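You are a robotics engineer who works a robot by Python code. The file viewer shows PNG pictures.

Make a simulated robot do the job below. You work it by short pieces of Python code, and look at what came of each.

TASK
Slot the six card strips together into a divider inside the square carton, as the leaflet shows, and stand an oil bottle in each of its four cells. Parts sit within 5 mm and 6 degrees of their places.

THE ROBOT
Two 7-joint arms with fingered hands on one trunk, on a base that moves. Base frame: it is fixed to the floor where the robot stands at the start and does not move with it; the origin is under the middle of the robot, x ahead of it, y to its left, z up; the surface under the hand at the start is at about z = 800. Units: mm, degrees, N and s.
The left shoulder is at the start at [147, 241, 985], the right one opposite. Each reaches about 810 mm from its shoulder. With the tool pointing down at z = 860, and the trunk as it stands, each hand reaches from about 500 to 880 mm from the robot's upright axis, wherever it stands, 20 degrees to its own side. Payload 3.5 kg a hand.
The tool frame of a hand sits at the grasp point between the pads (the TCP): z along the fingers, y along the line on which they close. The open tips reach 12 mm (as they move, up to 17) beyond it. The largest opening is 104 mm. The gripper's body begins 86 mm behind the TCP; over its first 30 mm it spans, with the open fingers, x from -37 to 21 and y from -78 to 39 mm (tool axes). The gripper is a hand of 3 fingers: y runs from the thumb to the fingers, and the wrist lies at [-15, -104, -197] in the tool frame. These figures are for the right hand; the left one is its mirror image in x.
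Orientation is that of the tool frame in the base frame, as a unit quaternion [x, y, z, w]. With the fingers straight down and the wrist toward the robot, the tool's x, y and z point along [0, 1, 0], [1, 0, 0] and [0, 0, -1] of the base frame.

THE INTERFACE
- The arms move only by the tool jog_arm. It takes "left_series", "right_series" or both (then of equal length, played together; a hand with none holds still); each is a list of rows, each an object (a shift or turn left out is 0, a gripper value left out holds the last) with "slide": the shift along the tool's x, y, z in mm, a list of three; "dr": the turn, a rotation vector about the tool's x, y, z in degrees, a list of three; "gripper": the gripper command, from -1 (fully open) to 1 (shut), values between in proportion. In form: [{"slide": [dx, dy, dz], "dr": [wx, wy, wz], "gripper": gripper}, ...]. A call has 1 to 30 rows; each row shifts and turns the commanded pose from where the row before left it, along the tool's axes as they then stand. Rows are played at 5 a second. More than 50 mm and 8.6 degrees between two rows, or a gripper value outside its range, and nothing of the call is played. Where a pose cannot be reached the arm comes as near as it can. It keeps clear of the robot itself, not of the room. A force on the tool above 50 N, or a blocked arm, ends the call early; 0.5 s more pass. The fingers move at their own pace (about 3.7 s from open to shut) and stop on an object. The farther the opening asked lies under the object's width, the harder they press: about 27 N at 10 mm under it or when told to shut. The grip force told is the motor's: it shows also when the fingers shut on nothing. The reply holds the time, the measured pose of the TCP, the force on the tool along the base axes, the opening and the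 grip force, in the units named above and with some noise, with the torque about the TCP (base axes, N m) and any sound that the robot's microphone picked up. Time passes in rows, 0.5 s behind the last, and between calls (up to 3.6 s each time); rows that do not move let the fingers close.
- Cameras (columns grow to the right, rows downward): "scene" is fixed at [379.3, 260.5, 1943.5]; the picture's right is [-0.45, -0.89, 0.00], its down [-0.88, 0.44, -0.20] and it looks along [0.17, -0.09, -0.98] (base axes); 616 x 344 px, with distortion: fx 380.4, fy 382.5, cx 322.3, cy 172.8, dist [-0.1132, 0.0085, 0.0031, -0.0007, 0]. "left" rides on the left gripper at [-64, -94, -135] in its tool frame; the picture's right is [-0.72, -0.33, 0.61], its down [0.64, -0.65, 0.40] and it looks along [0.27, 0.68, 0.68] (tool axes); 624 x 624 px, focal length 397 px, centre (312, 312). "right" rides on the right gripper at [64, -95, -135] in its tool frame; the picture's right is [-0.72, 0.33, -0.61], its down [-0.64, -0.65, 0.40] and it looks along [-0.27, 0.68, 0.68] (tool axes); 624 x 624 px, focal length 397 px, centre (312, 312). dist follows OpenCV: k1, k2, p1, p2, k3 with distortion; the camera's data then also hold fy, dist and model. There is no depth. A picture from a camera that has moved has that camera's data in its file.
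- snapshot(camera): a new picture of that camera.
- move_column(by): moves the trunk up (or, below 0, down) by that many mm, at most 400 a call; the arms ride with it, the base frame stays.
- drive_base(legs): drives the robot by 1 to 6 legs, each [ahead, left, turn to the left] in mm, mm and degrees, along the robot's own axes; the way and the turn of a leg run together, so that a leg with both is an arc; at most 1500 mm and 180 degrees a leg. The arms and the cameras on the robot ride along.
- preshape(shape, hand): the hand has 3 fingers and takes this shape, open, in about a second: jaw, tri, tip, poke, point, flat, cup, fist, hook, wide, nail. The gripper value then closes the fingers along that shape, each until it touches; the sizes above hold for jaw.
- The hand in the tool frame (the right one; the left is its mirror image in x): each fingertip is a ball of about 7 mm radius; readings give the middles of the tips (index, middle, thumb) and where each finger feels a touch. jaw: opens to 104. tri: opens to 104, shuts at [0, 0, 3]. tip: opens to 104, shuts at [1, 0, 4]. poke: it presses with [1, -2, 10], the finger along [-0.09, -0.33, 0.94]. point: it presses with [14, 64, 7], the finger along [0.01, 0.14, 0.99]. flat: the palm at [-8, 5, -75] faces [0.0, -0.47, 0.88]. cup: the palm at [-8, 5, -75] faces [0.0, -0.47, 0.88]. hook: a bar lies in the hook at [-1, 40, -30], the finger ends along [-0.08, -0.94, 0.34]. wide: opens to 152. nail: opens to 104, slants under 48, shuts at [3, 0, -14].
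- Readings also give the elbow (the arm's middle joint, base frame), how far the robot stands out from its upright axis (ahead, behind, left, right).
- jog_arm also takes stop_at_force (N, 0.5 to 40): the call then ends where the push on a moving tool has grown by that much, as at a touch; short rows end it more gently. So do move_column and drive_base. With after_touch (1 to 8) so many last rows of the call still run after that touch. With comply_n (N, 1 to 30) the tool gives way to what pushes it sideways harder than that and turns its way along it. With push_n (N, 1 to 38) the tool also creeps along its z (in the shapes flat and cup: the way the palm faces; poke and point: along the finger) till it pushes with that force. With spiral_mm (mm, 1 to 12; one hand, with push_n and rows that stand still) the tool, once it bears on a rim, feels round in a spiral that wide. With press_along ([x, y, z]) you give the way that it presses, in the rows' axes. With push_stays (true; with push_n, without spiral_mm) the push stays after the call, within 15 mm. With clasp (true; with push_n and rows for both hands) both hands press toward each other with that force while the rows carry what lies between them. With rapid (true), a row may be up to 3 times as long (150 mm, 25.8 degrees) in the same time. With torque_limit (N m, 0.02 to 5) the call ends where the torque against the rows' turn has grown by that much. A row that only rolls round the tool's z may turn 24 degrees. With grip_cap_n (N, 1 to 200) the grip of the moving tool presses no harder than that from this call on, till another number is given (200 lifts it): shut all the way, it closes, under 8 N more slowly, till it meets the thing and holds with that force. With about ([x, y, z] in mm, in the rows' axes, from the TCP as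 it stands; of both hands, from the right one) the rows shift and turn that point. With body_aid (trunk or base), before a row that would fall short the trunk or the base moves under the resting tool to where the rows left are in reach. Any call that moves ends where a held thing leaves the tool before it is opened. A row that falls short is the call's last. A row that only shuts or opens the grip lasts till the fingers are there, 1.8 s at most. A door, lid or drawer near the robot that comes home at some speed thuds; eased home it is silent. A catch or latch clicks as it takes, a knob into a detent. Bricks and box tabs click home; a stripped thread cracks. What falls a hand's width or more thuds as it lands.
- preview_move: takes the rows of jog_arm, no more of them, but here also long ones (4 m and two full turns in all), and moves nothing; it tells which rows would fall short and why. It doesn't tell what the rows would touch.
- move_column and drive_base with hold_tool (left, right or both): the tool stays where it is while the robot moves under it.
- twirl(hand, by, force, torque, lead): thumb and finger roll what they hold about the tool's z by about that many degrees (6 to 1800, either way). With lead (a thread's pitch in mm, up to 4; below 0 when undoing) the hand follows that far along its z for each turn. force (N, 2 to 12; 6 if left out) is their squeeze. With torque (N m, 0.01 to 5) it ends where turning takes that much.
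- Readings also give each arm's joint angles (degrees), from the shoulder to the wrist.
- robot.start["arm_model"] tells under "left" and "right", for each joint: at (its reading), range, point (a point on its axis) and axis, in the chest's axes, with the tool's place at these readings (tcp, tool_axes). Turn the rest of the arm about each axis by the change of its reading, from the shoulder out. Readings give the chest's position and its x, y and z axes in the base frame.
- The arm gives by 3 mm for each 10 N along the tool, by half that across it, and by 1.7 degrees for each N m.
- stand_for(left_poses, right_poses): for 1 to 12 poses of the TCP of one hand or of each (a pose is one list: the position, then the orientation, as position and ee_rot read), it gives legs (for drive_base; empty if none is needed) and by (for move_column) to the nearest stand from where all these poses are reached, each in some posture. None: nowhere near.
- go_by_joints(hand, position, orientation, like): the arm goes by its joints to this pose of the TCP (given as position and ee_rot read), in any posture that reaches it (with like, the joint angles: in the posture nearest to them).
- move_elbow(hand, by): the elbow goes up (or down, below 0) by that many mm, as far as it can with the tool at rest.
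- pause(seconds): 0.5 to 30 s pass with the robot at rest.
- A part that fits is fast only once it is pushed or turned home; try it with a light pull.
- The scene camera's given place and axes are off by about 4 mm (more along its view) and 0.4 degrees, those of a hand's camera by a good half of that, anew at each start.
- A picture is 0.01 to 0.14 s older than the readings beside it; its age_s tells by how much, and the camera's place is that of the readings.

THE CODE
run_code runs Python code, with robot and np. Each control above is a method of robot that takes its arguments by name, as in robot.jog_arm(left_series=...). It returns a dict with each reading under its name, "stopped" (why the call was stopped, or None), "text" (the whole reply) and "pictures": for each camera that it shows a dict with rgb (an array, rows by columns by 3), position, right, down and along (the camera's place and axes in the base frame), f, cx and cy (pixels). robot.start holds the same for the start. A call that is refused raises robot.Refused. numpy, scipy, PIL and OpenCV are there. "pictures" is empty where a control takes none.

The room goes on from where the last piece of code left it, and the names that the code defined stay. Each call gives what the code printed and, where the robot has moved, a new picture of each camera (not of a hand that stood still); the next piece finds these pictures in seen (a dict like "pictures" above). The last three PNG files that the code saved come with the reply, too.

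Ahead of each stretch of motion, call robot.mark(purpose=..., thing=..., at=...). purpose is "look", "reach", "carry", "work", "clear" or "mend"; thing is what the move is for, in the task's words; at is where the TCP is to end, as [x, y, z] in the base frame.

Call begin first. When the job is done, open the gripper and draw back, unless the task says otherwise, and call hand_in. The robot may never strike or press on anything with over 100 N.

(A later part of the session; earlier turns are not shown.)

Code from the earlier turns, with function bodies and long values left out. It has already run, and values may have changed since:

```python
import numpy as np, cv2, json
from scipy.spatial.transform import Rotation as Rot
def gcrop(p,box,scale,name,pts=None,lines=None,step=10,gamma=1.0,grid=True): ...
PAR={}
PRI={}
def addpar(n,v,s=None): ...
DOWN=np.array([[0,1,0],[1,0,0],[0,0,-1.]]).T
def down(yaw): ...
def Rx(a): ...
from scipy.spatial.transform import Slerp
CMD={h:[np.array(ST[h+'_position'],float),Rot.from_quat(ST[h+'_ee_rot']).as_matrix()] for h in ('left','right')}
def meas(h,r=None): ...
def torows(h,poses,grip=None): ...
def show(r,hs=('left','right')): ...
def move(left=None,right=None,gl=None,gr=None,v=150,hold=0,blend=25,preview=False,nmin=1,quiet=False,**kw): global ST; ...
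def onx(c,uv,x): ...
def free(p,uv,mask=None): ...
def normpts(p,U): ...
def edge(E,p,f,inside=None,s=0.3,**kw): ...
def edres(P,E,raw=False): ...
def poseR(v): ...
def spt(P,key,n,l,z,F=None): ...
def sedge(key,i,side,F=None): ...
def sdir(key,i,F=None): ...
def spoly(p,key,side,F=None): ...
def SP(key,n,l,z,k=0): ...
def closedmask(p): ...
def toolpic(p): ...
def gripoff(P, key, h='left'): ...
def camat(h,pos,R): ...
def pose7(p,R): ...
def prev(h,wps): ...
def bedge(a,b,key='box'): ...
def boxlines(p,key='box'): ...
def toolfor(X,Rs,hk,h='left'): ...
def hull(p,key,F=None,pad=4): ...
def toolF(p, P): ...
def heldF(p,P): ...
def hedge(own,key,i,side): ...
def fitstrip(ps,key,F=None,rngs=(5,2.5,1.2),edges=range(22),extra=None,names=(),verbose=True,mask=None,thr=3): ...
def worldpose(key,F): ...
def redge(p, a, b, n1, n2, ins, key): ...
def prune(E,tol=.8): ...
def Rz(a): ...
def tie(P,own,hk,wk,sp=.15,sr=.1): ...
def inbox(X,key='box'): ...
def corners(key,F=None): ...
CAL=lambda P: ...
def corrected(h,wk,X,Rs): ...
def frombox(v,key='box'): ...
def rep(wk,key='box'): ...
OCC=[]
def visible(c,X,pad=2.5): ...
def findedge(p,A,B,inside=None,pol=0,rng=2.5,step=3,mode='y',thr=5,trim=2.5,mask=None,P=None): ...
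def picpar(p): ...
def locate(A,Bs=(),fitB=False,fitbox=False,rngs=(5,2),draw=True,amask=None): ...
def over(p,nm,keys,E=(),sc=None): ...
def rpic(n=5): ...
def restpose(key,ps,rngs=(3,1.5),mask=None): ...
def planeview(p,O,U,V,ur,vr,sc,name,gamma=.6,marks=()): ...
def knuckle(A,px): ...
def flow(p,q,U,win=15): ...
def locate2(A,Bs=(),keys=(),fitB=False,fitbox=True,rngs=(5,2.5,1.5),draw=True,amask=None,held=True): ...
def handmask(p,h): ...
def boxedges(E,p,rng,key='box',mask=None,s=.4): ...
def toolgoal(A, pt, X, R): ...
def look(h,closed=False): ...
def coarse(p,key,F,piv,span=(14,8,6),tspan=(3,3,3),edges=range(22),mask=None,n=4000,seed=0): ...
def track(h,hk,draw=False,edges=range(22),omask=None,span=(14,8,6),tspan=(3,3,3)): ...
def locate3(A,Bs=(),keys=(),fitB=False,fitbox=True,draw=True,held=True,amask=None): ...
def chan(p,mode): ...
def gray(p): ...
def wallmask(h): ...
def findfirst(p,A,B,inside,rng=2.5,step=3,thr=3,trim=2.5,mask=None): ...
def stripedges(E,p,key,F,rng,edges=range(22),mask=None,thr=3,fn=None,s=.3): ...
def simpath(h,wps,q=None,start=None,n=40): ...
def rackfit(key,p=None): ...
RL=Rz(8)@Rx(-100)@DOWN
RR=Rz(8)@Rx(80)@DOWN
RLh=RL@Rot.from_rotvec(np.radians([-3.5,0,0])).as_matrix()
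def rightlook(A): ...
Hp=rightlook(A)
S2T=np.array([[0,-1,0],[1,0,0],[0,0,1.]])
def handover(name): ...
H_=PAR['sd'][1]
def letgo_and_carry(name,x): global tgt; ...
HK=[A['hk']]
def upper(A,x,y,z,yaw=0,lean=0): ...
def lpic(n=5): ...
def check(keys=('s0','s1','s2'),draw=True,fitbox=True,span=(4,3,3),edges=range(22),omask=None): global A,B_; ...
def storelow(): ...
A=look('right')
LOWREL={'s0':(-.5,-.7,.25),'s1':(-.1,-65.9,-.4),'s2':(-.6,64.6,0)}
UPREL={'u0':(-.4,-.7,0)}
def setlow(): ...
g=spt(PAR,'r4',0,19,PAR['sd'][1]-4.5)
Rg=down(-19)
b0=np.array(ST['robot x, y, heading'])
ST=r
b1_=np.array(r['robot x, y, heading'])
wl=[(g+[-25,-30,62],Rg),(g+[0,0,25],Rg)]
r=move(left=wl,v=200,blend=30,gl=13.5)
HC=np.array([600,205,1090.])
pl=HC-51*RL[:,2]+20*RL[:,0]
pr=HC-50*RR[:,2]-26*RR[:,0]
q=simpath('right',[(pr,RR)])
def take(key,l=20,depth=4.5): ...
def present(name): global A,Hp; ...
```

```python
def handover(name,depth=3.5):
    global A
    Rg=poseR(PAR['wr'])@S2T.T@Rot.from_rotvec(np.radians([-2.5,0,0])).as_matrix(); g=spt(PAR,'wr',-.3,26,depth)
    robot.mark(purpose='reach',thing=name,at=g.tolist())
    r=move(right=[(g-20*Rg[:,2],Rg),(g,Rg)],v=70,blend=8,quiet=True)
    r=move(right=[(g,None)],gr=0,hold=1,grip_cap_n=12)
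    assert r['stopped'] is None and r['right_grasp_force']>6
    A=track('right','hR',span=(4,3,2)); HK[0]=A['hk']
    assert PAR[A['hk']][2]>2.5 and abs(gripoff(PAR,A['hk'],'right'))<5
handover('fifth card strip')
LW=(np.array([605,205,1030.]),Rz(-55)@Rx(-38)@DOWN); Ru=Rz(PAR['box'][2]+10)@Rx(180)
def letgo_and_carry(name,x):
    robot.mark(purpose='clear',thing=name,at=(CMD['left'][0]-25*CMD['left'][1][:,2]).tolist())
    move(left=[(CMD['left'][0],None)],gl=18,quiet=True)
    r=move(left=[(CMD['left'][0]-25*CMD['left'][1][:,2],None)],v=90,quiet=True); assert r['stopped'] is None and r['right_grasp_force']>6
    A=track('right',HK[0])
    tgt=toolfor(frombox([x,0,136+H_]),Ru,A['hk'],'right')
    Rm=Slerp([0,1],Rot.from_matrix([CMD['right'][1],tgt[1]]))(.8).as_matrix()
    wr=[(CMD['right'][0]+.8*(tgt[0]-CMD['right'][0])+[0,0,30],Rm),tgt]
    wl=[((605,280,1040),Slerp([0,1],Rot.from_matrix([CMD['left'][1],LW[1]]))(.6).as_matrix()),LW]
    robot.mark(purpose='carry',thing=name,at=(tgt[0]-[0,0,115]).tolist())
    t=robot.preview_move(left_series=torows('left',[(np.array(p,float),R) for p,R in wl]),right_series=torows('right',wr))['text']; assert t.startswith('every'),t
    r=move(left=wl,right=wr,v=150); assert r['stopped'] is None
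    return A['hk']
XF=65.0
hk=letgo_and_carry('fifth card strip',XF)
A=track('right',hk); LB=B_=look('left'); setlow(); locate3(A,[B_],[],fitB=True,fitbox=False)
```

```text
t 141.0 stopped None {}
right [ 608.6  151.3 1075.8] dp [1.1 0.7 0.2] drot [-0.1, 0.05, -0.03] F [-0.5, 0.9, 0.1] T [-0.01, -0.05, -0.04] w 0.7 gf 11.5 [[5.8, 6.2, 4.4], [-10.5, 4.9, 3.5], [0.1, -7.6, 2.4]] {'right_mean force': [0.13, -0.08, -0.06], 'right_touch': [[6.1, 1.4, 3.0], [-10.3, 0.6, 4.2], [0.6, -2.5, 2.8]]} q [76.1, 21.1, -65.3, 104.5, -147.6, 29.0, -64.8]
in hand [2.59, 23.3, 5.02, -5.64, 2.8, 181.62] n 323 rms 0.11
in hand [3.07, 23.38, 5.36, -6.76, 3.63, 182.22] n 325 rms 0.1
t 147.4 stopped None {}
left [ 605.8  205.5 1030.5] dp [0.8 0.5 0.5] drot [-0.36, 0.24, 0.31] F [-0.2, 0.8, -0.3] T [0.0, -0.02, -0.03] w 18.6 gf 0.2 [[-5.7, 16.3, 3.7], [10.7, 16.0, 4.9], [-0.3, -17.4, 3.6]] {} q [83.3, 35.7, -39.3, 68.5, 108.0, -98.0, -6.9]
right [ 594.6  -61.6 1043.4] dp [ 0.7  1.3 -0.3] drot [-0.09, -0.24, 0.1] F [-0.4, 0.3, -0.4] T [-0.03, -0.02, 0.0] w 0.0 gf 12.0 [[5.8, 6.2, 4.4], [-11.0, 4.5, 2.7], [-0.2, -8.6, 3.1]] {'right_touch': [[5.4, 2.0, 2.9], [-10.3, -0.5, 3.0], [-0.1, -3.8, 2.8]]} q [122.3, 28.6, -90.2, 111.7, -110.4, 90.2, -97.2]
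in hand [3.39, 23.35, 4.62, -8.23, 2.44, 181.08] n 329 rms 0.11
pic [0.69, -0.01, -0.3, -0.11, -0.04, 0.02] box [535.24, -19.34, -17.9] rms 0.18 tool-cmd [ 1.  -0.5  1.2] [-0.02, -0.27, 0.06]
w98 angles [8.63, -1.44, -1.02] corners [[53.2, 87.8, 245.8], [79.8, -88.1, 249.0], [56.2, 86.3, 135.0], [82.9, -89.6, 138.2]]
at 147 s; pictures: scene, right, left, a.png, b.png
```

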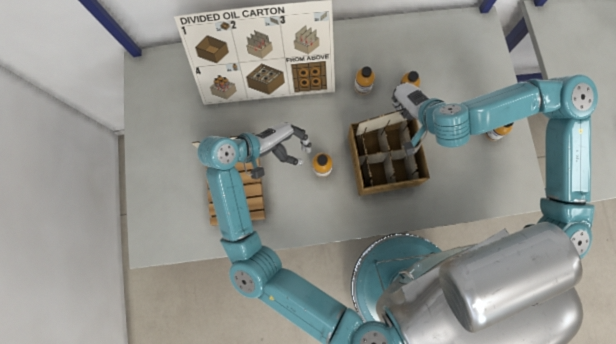

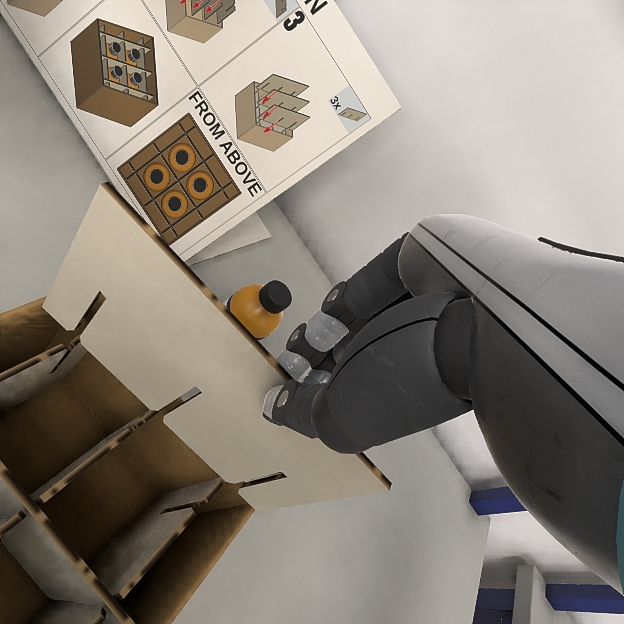

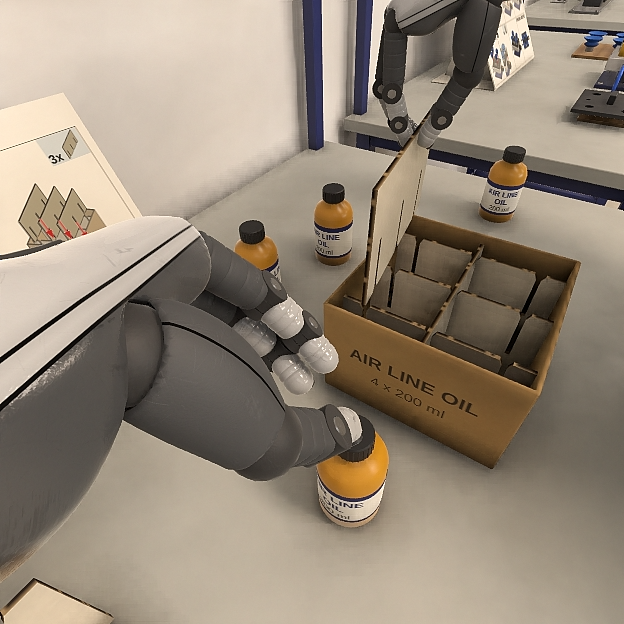

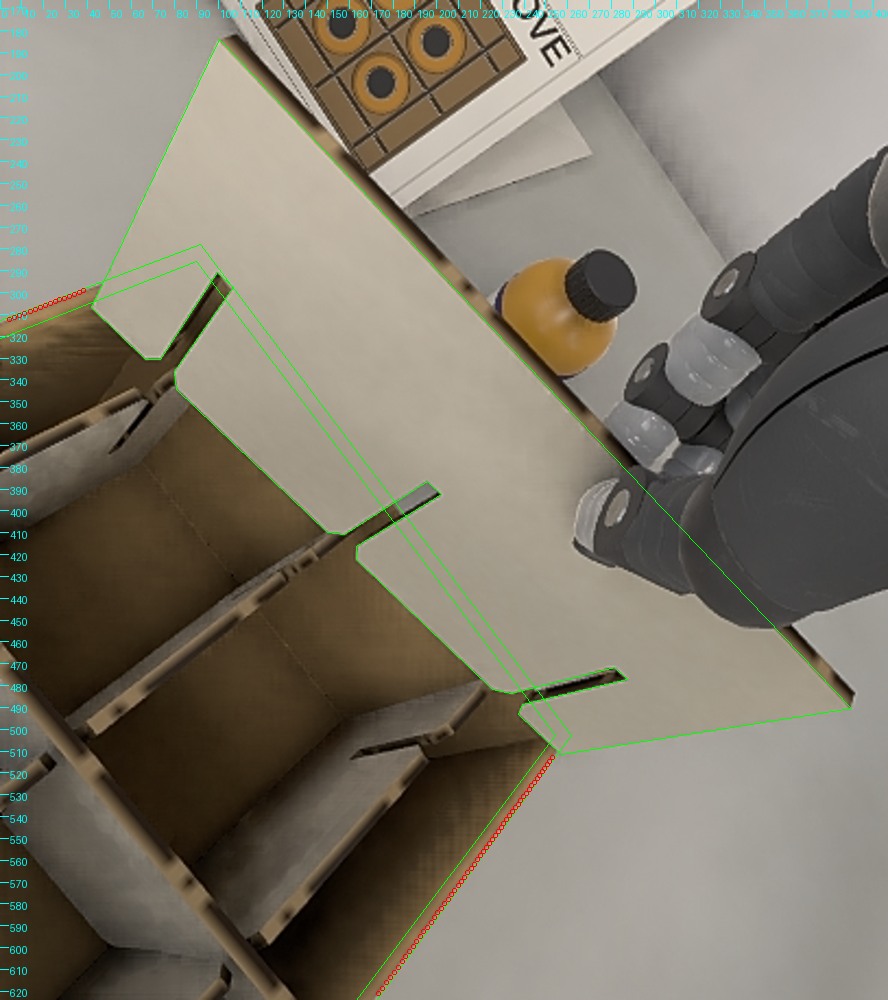

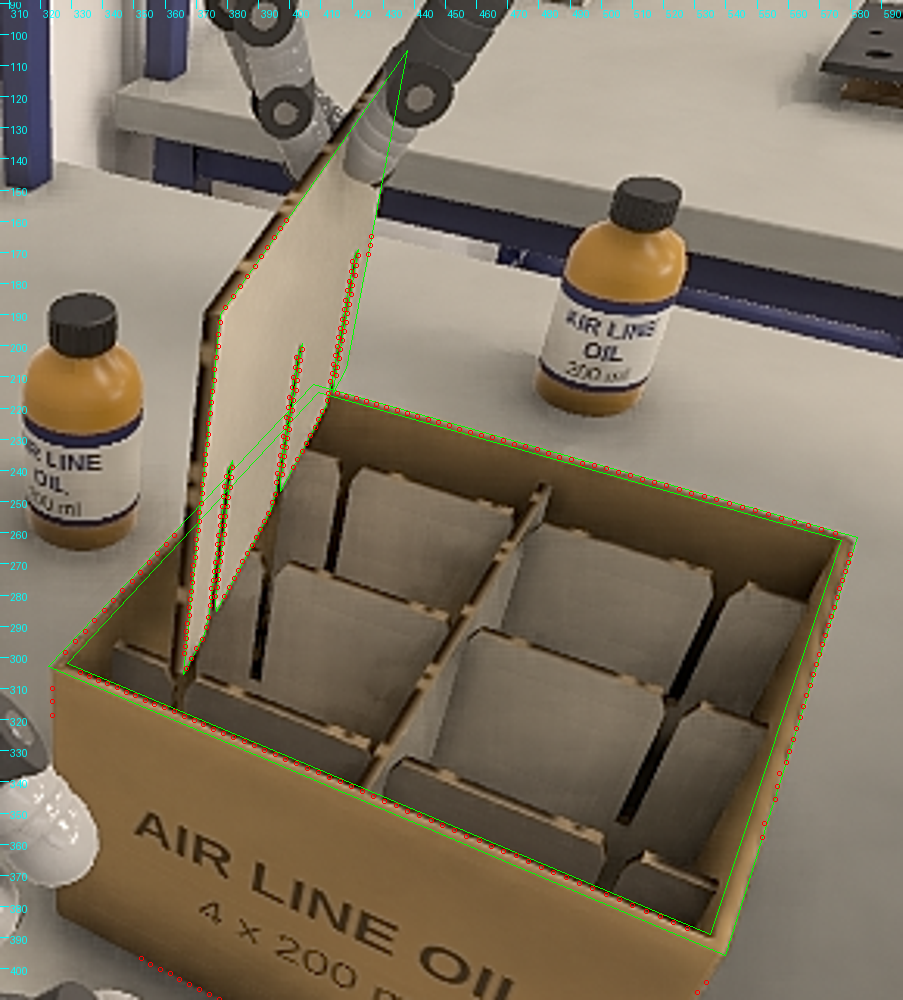

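```python
def enter(x,yaw=10,y=-.4):
    r=move(right=[upper(A,x*.97,0,129.5,yaw),upper(A,x*.97,0,120.5,yaw)],v=30,blend=3)
    check(keys=(),draw=False,fitbox=False,span=(6,3,3))
    assert inbox(corners(A['wk']))[2:,2].max()<123.3
    r=move(right=[upper(A,x,y,119.2)],v=35)
    check(span=(6,3,3))
enter(XF)
```

```text
t 148.8 stopped None {}
right [ 593.   -61.3 1026.5] dp [ 1.9  0.4 -0.7] drot [-0.12, -0.29, -0.14] F [0.2, 0.4, -1.5] T [0.0, -0.01, -0.02] w 0.0 gf 12.0 [[5.8, 6.2, 4.4], [-11.0, 4.5, 2.7], [-0.2, -8.6, 3.1]] {'right_touch': [[6.3, 2.1, 3.0], [-10.3, -1.4, 3.1], [-0.3, -2.7, 2.5]]} q [120.3, 29.6, -90.5, 112.8, -111.1, 88.2, -97.2]
in hand [3.33, 23.32, 4.68, -8.24, 2.36, 181.08] n 347 rms 0.12
pic [0.81, 0.34, -0.9, -0.11, 0.02, 0.05] box [535.24, -19.34, -17.9] rms 0.21 tool-cmd [ 1.8 -0.6  1.3] [-0.11, -0.17, -0.28]
w100 angles [9.64, -0.05, -0.09] corners [[49.0, 87.8, 231.4], [78.7, -87.6, 231.7], [49.1, 87.7, 120.5], [78.8, -87.7, 120.8]]
t 150.9 stopped None {}
right [ 589.8  -61.2 1025.3] dp [ 1.6  0.2 -0.5] drot [-0.15, -0.18, 0.16] F [0.7, -0.4, -0.4] T [0.0, -0.06, -0.02] w 0.0 gf 12.1 [[5.8, 6.2, 4.4], [-11.0, 4.5, 2.7], [-0.2, -8.6, 3.1]] {'right_touch': [[5.9, 2.2, 4.1], [-10.6, -1.2, 3.1], [1.2, -3.3, 2.9]]} q [120.8, 26.3, -91.3, 111.6, -110.8, 94.1, -87.7]
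in hand [3.33, 23.3, 4.67, -8.25, 2.34, 181.09] n 351 rms 0.12
pic [1.2, 0.14, 0.23, 0.32, -0.09, -0.08] box [535.12, -19.29, -17.81] rms 0.21 tool-cmd [ 1.9 -0.4  0.8] [-0.12, -0.35, 0.39]
w102 angles [0.43, -0.1, 0.06] corners [[64.2, 88.9, 229.7], [65.5, -89.0, 229.5], [64.4, 89.0, 118.8], [65.7, -88.9, 118.6]]
s0 angles [0.47, -0.01, 0.05] corners [[-89.2, -1.3, 4.8], [88.7, 0.1, 5.0], [-89.3, -1.3, 115.7], [88.6, 0.1, 115.9]]
s1 angles [-0.07, -0.23, 0.02] corners [[-88.8, -65.9, 5.0], [89.0, -66.1, 5.1], [-88.9, -65.4, 115.9], [89.0, -65.7, 116.0]]
s2 angles [-0.09, 0.04, -0.01] corners [[-89.7, 65.0, 3.8], [88.2, 64.7, 3.7], [-89.6, 64.9, 114.7], [88.2, 64.7, 114.6]]
at 151 s; pictures: scene, right, a.png, b.png
```

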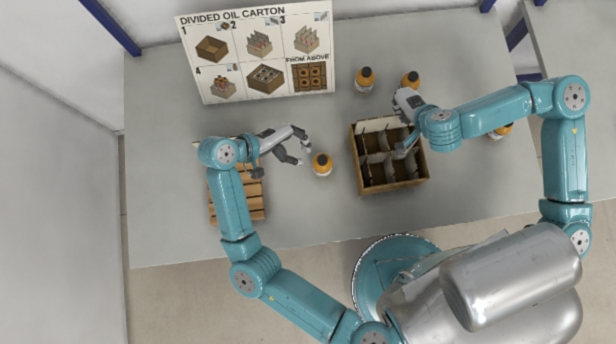

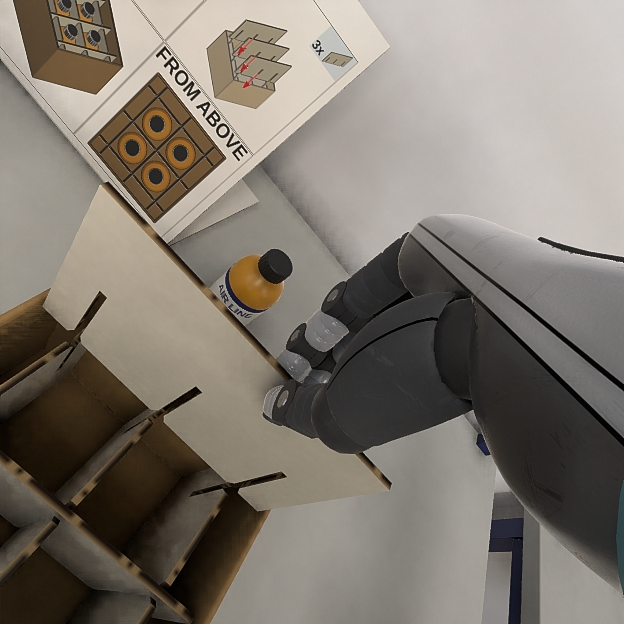

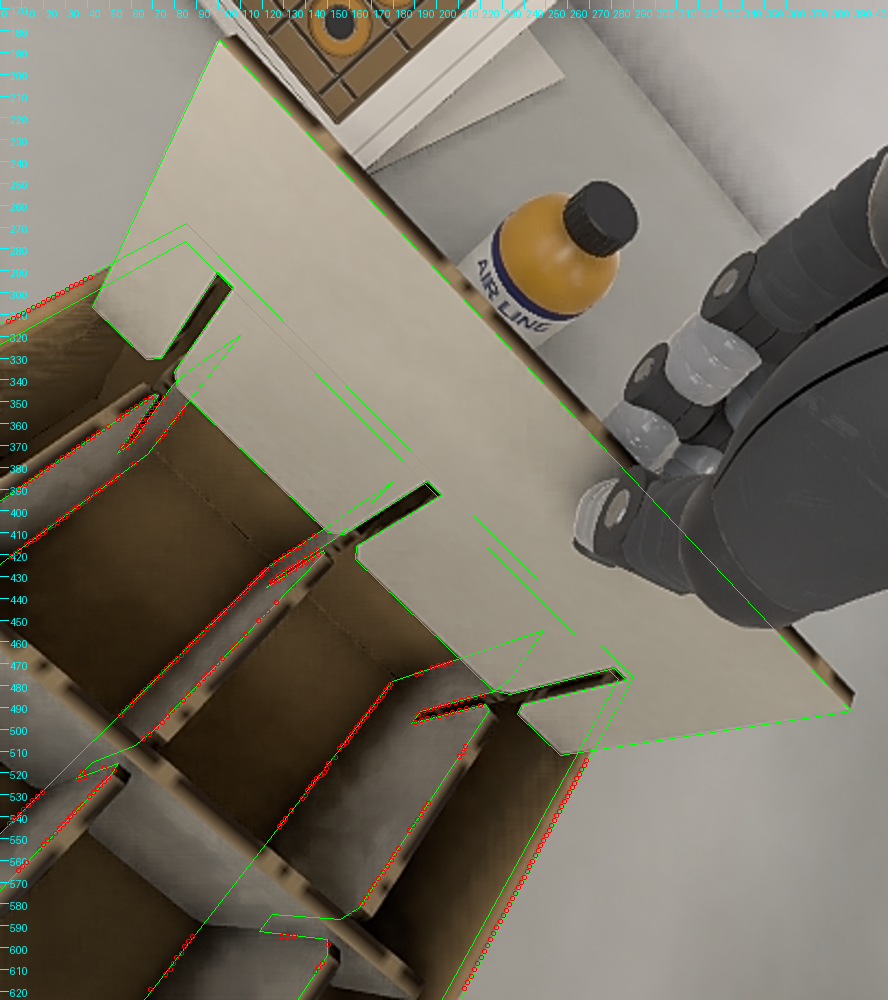

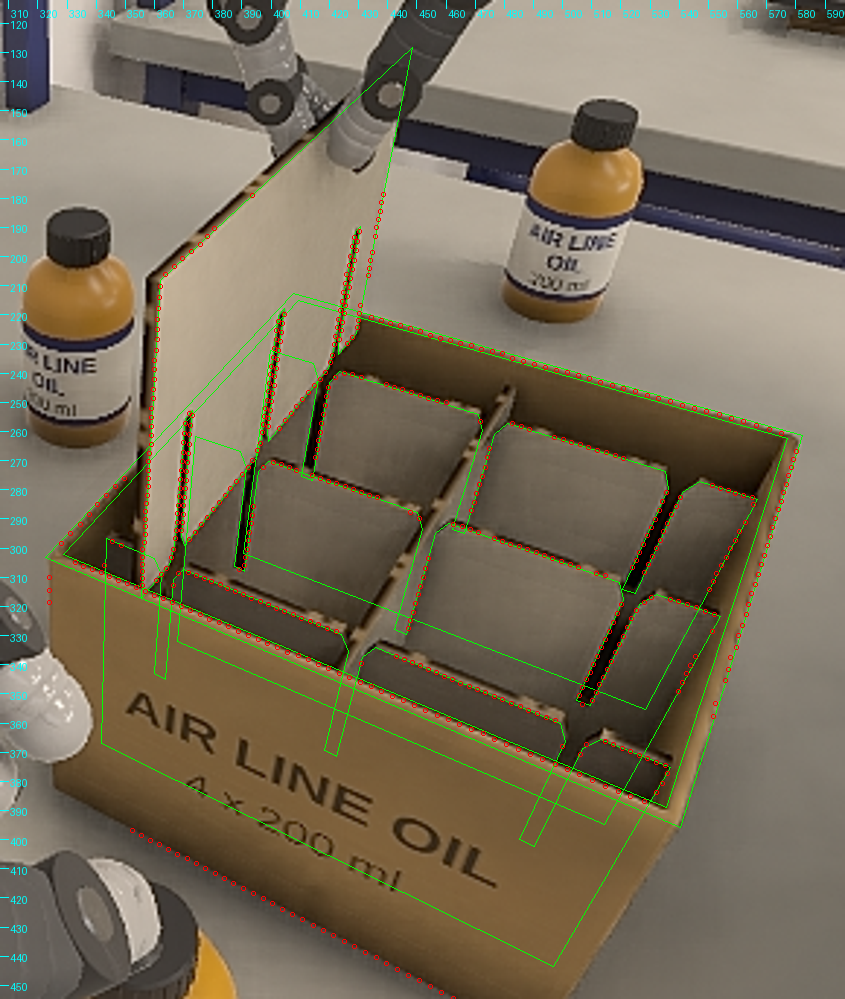

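```python
robot.mark(purpose='work',thing='fifth card strip',at=upper(A,XF,-.4,23)[0].tolist())
r=move(right=[upper(A,XF,-.3,117,.2),upper(A,XF,-.3,22.5,.2)],v=24,blend=2,stop_at_force=3,hold=3)
A0=A; A=look('right',True); B_=lpic(); print(inbox(meas('right')[0]))
gcrop(B_,(300,150,600,420),3.6,'b.png',gamma=.7,lines=boxlines(B_)[:2])
```

```text
t 156.5 stopped None {}
right [589.  -61.5 929.2] dp [ 0.7  0.1 -0.4] drot [0.15, -0.08, -0.09] F [-0.2, 0.2, 0.0] T [0.0, -0.01, 0.01] w 0.9 gf 11.8 [[6.3, 5.2, 3.1], [-11.0, 4.1, 3.3], [-0.2, -8.6, 3.1]] {'right_mean force': [0.33, 0.19, -0.37], 'right_touch': [[7.0, 1.9, 3.5], [-10.4, -1.3, 2.6], [0.2, -3.3, 3.0]]} q [111.3, 26.2, -99.0, 115.2, -122.8, 89.5, -80.0]
[ 64.2 -23.7 128. ]
at 157 s; pictures: scene, right, b.png
```

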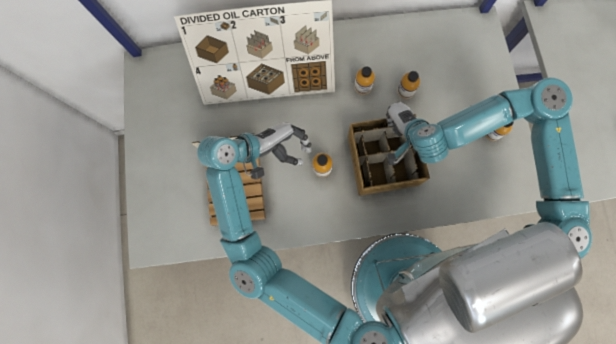

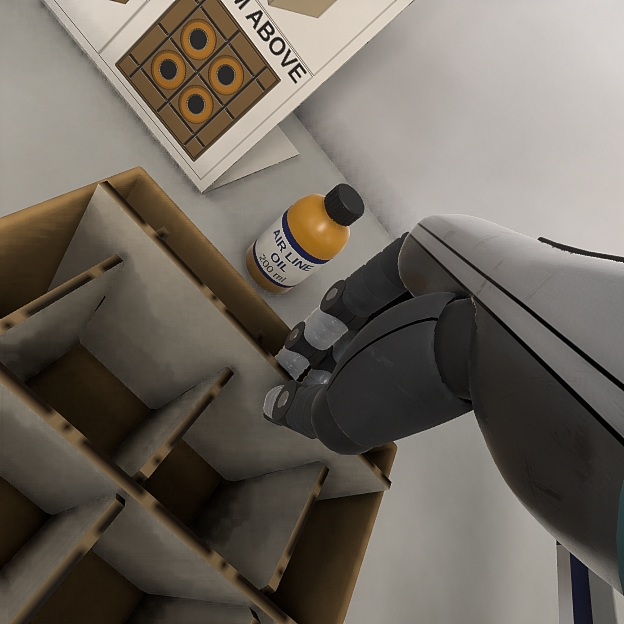

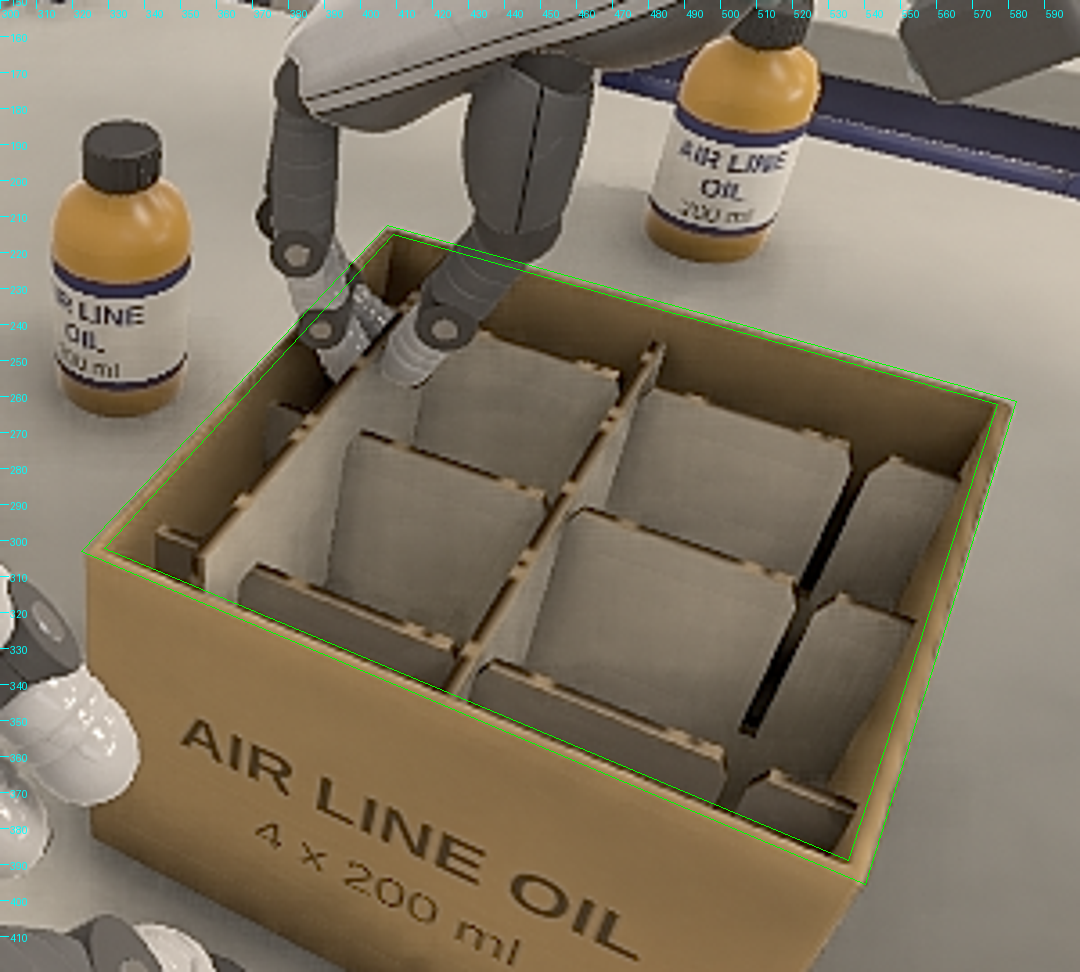

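```python
r=move(right=[(CMD['right'][0],None)],gr=9,hold=2); print({k:v for k,v in r.items() if 'sound' in k or 'heard' in k})
A=look('right'); B_=lpic()
gcrop(A,(0,130,440,624),2.2,'a.png',gamma=.7); gcrop(B_,(300,150,600,420),3.6,'b.png',gamma=.7,lines=boxlines(B_)[:2])
```

```text
t 158.1 stopped None {}
right [589.  -61.5 929.3] dp [ 0.7  0.1 -0.3] drot [0.15, -0.08, -0.09] F [-0.4, -0.6, -0.1] T [0.02, -0.01, -0.02] w 8.7 gf 0.1 [[6.0, 10.8, 4.3], [-10.4, 11.7, 4.0], [0.4, -11.4, 3.3]] {'right_mean force': [-0.01, 0.05, 0.13]} q [111.3, 26.2, -99.0, 115.2, -122.8, 89.5, -80.0]
{}
at 158 s; pictures: scene, right, a.png, b.png
```

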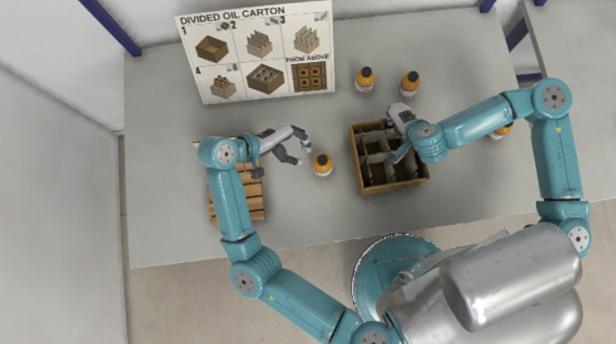

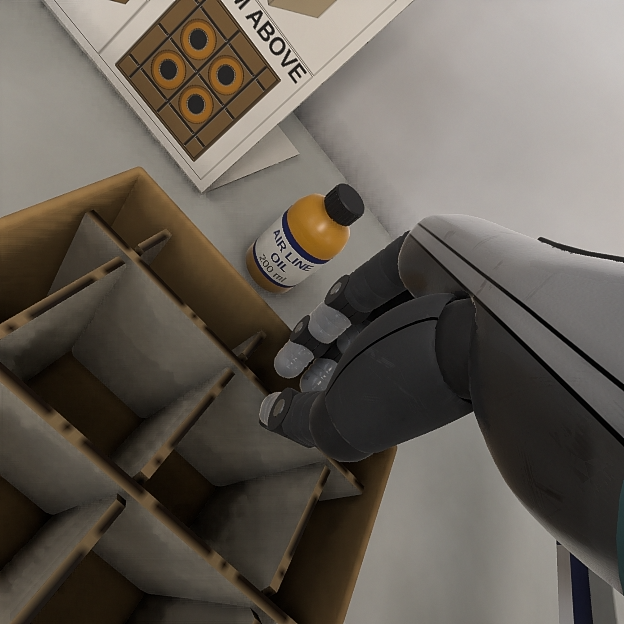

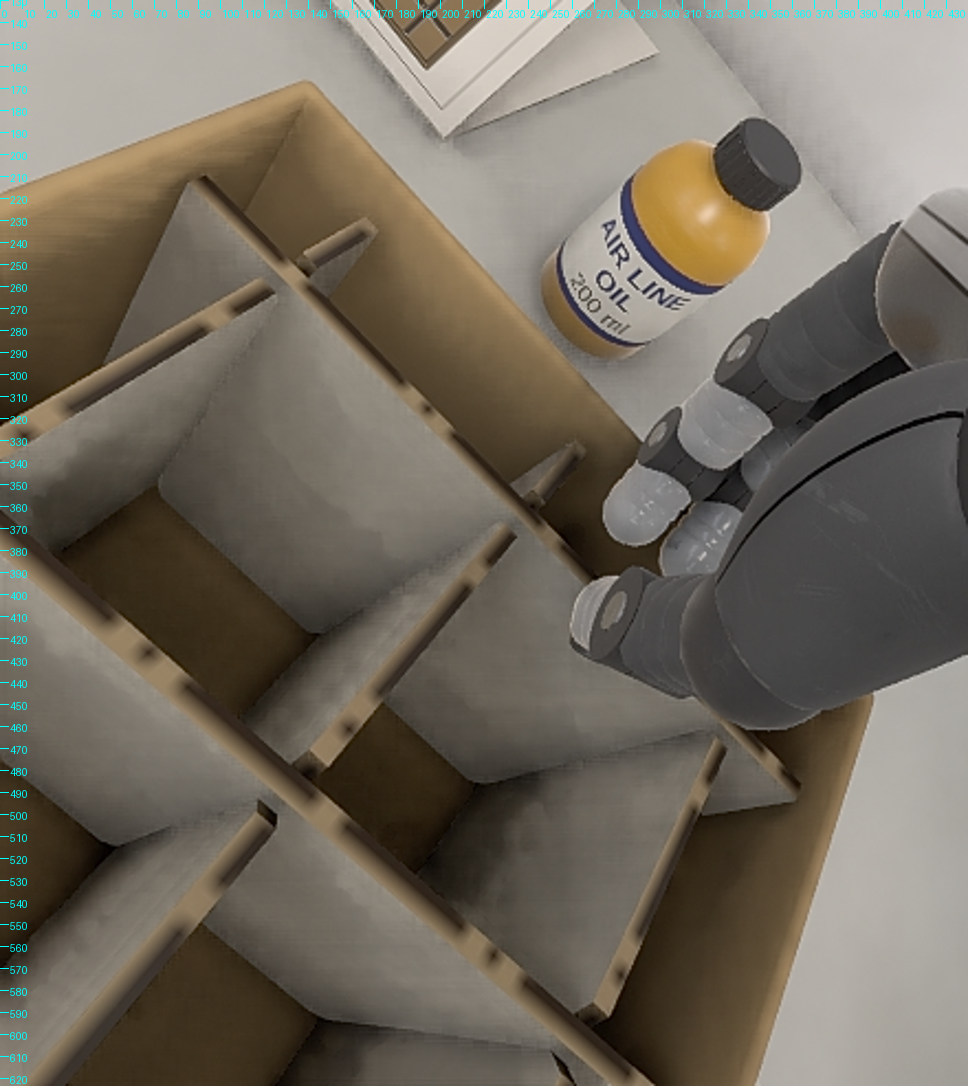

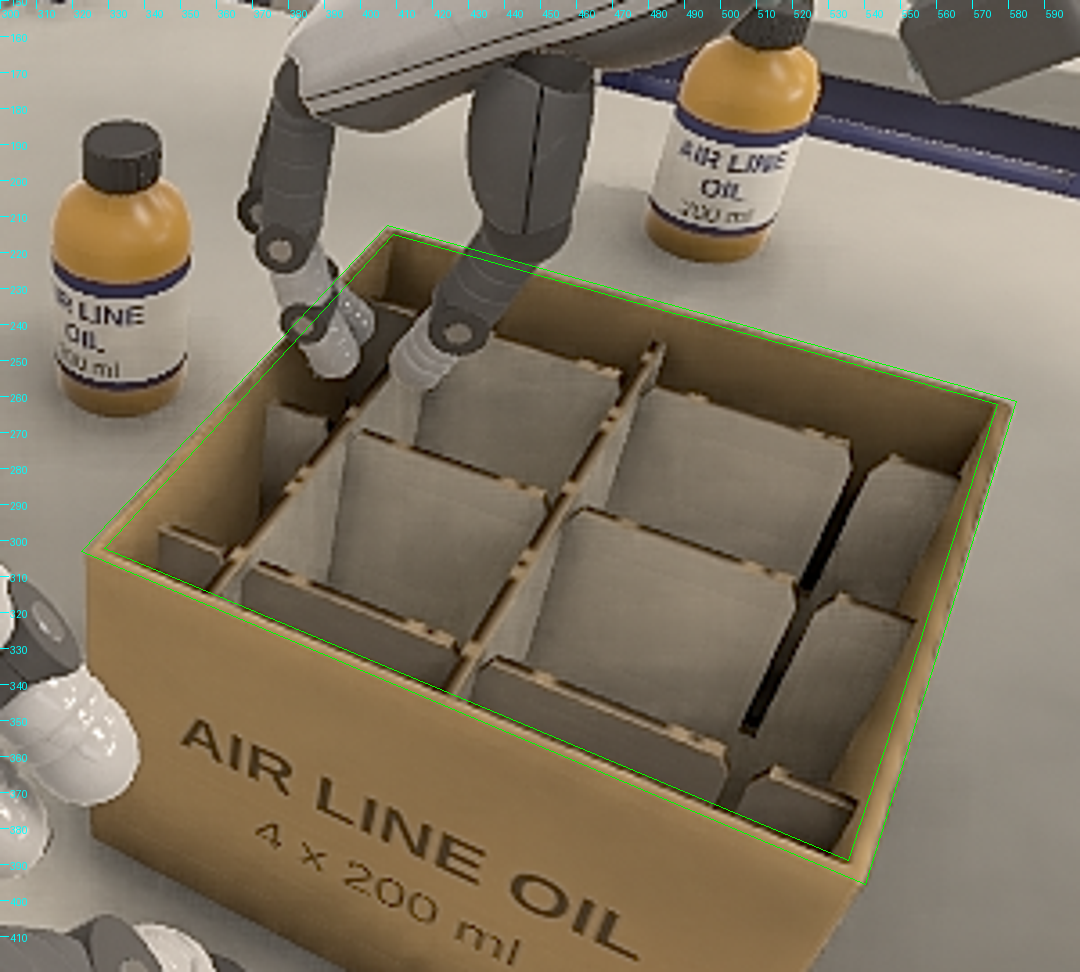

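```python
UPREL['u1']=(64.9,-.5,0); addpar('u1',np.zeros(6),1); OCC.append('u1'); setlow()
addpar('r5',np.r_[PAR['r4'][:3]+Rz(-19.2)@[40,0,0],-19.2,0,0],[20,20,20,3,1,.3])
g=spt(PAR,'r5',0,20,PAR['sd'][1]-4.5); Rg=down(-19.2)
robot.mark(purpose='reach',thing='sixth card strip',at=g.tolist())
wl=[(g+[-25,-30,62],Rg),(g+[0,0,25],Rg)]; wr=[(CMD['right'][0]+[0,0,75],None)]
t=robot.preview_move(left_series=torows('left',wl+[(g,Rg)]))['text']; print(t); assert t.startswith('every')
r=move(left=wl,right=wr,v=200,blend=30,gl=16)
Kp=rackfit('r5')
```

```text
every row is in reach
left fingertips at the last pose, as now bent (base frame): [[797.0, 387.0, 915.0], [803.0, 402.0, 914.0], [768.0, 404.0, 916.0]]
t 161.0 stopped None {}
left [785.2 398.7 943.7] dp [ 0.7  2.  -0.7] drot [-0.29, 0.21, 0.14] F [-0.3, 0.0, -0.5] T [-0.01, -0.01, 0.03] w 15.2 gf 0.0 [[-5.4, 14.4, 4.7], [10.2, 14.5, 4.6], [0.1, -16.7, 2.7]] {} q [91.9, 34.5, -50.2, 39.3, 71.3, -69.6, -21.9]
right [ 589.4  -61.3 1004.4] dp [ 1.1  0.3 -0.2] drot [0.22, -0.17, -0.09] F [-0.5, 0.2, -0.7] T [0.01, 0.0, 0.01] w 8.7 gf 0.0 [[6.0, 10.8, 4.3], [-10.4, 11.7, 4.0], [0.4, -11.4, 3.3]] {} q [118.5, 26.5, -92.4, 112.9, -113.2, 93.6, -85.8]
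r5 [778.06, 377.63, 812.64, -19.37, -0.25, 0.34] +- [0.09, 0.08, 0.15, 0.04, 0.07, 0.05]
rms 0.16233486091351446 205
reported cam - commanded [ 1.4  1.1 -0.3]
at 161 s; pictures: scene, right, left, b.png
```

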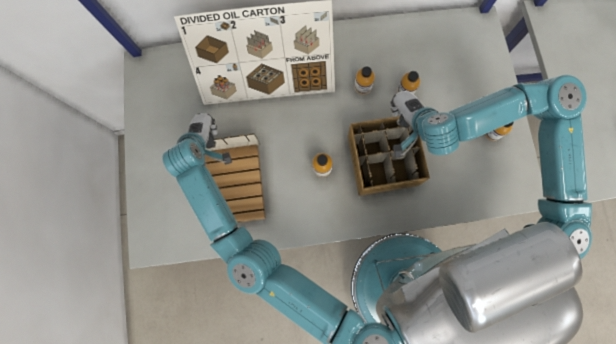

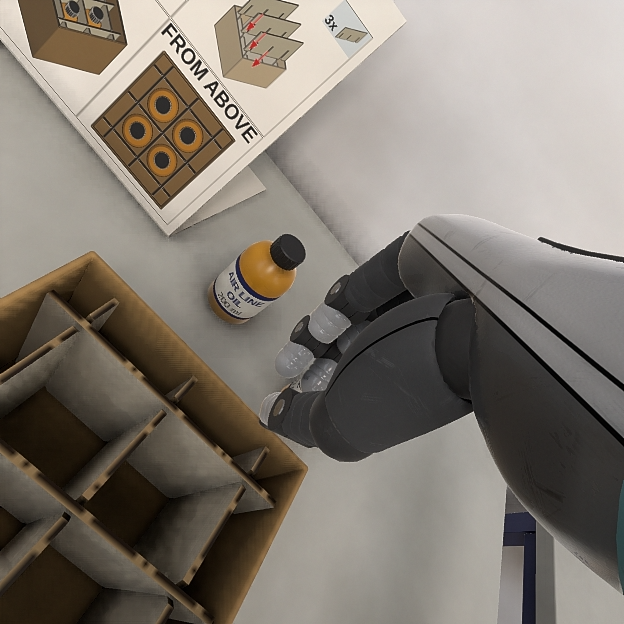

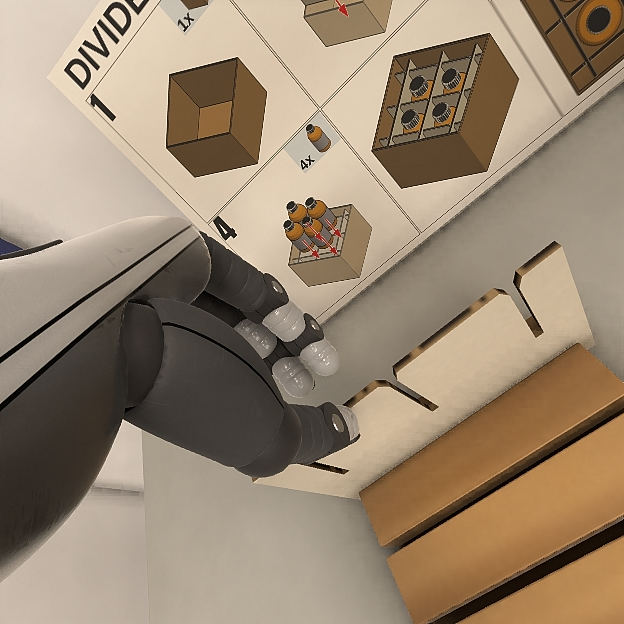

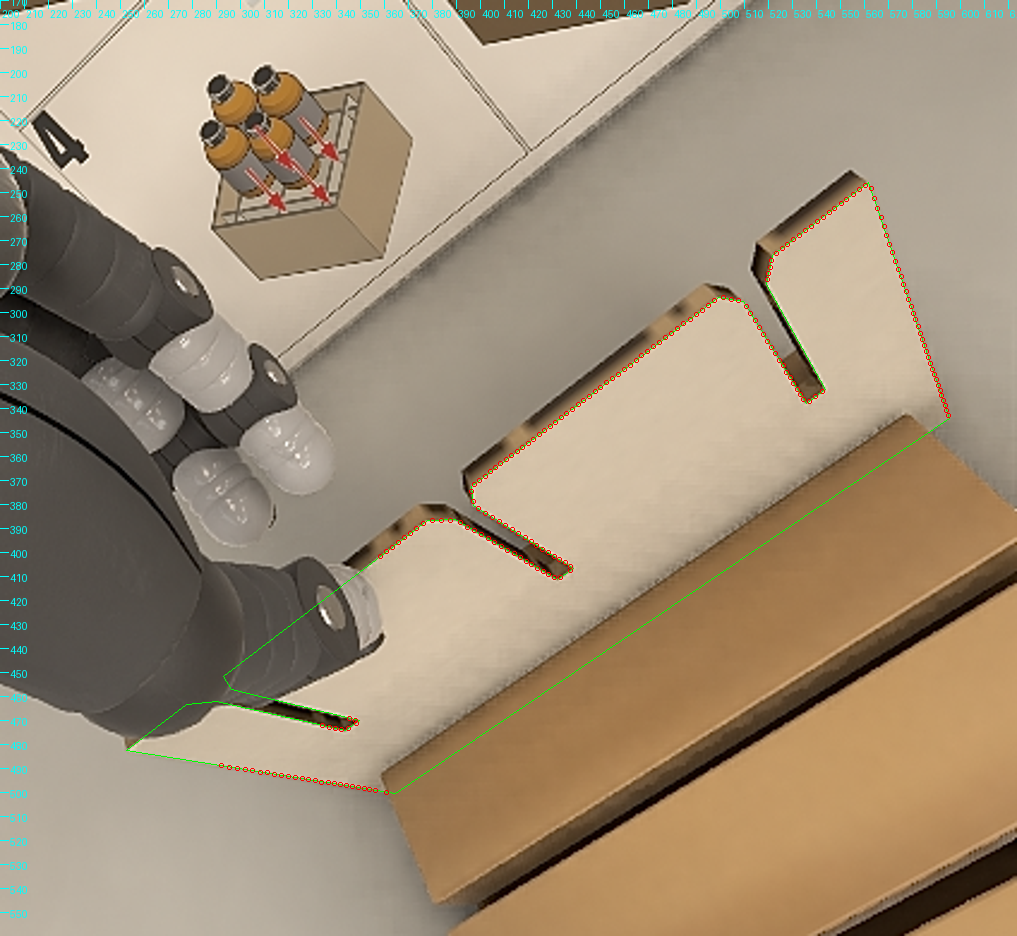

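```python
PR2=look('right')
take('r5'); present('sixth card strip')
```

```text
t 163.6 stopped None {}
left [785.  397.7 918.9] dp [ 0.4  1.8 -0.2] drot [-0.2, 0.28, 0.31] F [0.2, -1.2, -0.2] T [-0.03, 0.0, -0.01] w 0.0 gf 12.1 [[-6.0, 6.3, 3.9], [11.1, 8.4, 4.3], [0.0, -7.4, 3.5]] {'left_mean force': [-0.15, -0.17, 0.31], 'left_touch': [[-5.0, 1.9, 3.7], [11.1, 1.9, 4.3], [-0.5, -1.9, 2.4]]} q [88.8, 34.8, -49.7, 40.4, 71.1, -67.2, -21.9]
t 168.5 stopped None {}
left [ 595.2  252.5 1061.5] dp [1.7 1.2 0.1] drot [-0.08, 0.22, 0.07] F [0.9, 0.0, 0.9] T [0.02, 0.03, 0.04] w 0.0 gf 12.3 [[-5.6, 5.7, 3.6], [10.8, 7.4, 4.1], [1.6, -6.7, 2.4]] {'left_touch': [[-4.9, 2.2, 3.6], [11.0, 2.3, 3.2], [0.2, -1.4, 2.4]]} q [15.2, 59.2, -4.2, 117.7, 130.9, -15.5, 30.6]
right [ 614.2  110.8 1080.7] dp [ 1.  -0.   0.3] drot [-0.3, 0.03, -0.23] F [1.1, 0.1, 0.0] T [0.02, 0.01, 0.02] w 22.0 gf 0.1 [[5.7, 17.7, 3.7], [-11.4, 18.3, 3.5], [-0.2, -18.8, 3.1]] {} q [83.1, 29.6, -69.5, 105.1, -128.8, 24.9, -71.4]
in hand [-4.49, -16.59, -106.58, -1.1, 2.07, 1.72] n 361 rms 0.12
n 234 right-left [ 0.3 -0.6  1.8] [ 0.2  0.  -0. ]
strip axes in right tool [[0.015, -0.999, 0.036], [1.0, 0.014, -0.028], [0.027, 0.036, 0.999]] [25.3  3.3 36.1]
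at 168 s; pictures: scene, right, left, a.png, b.png
```

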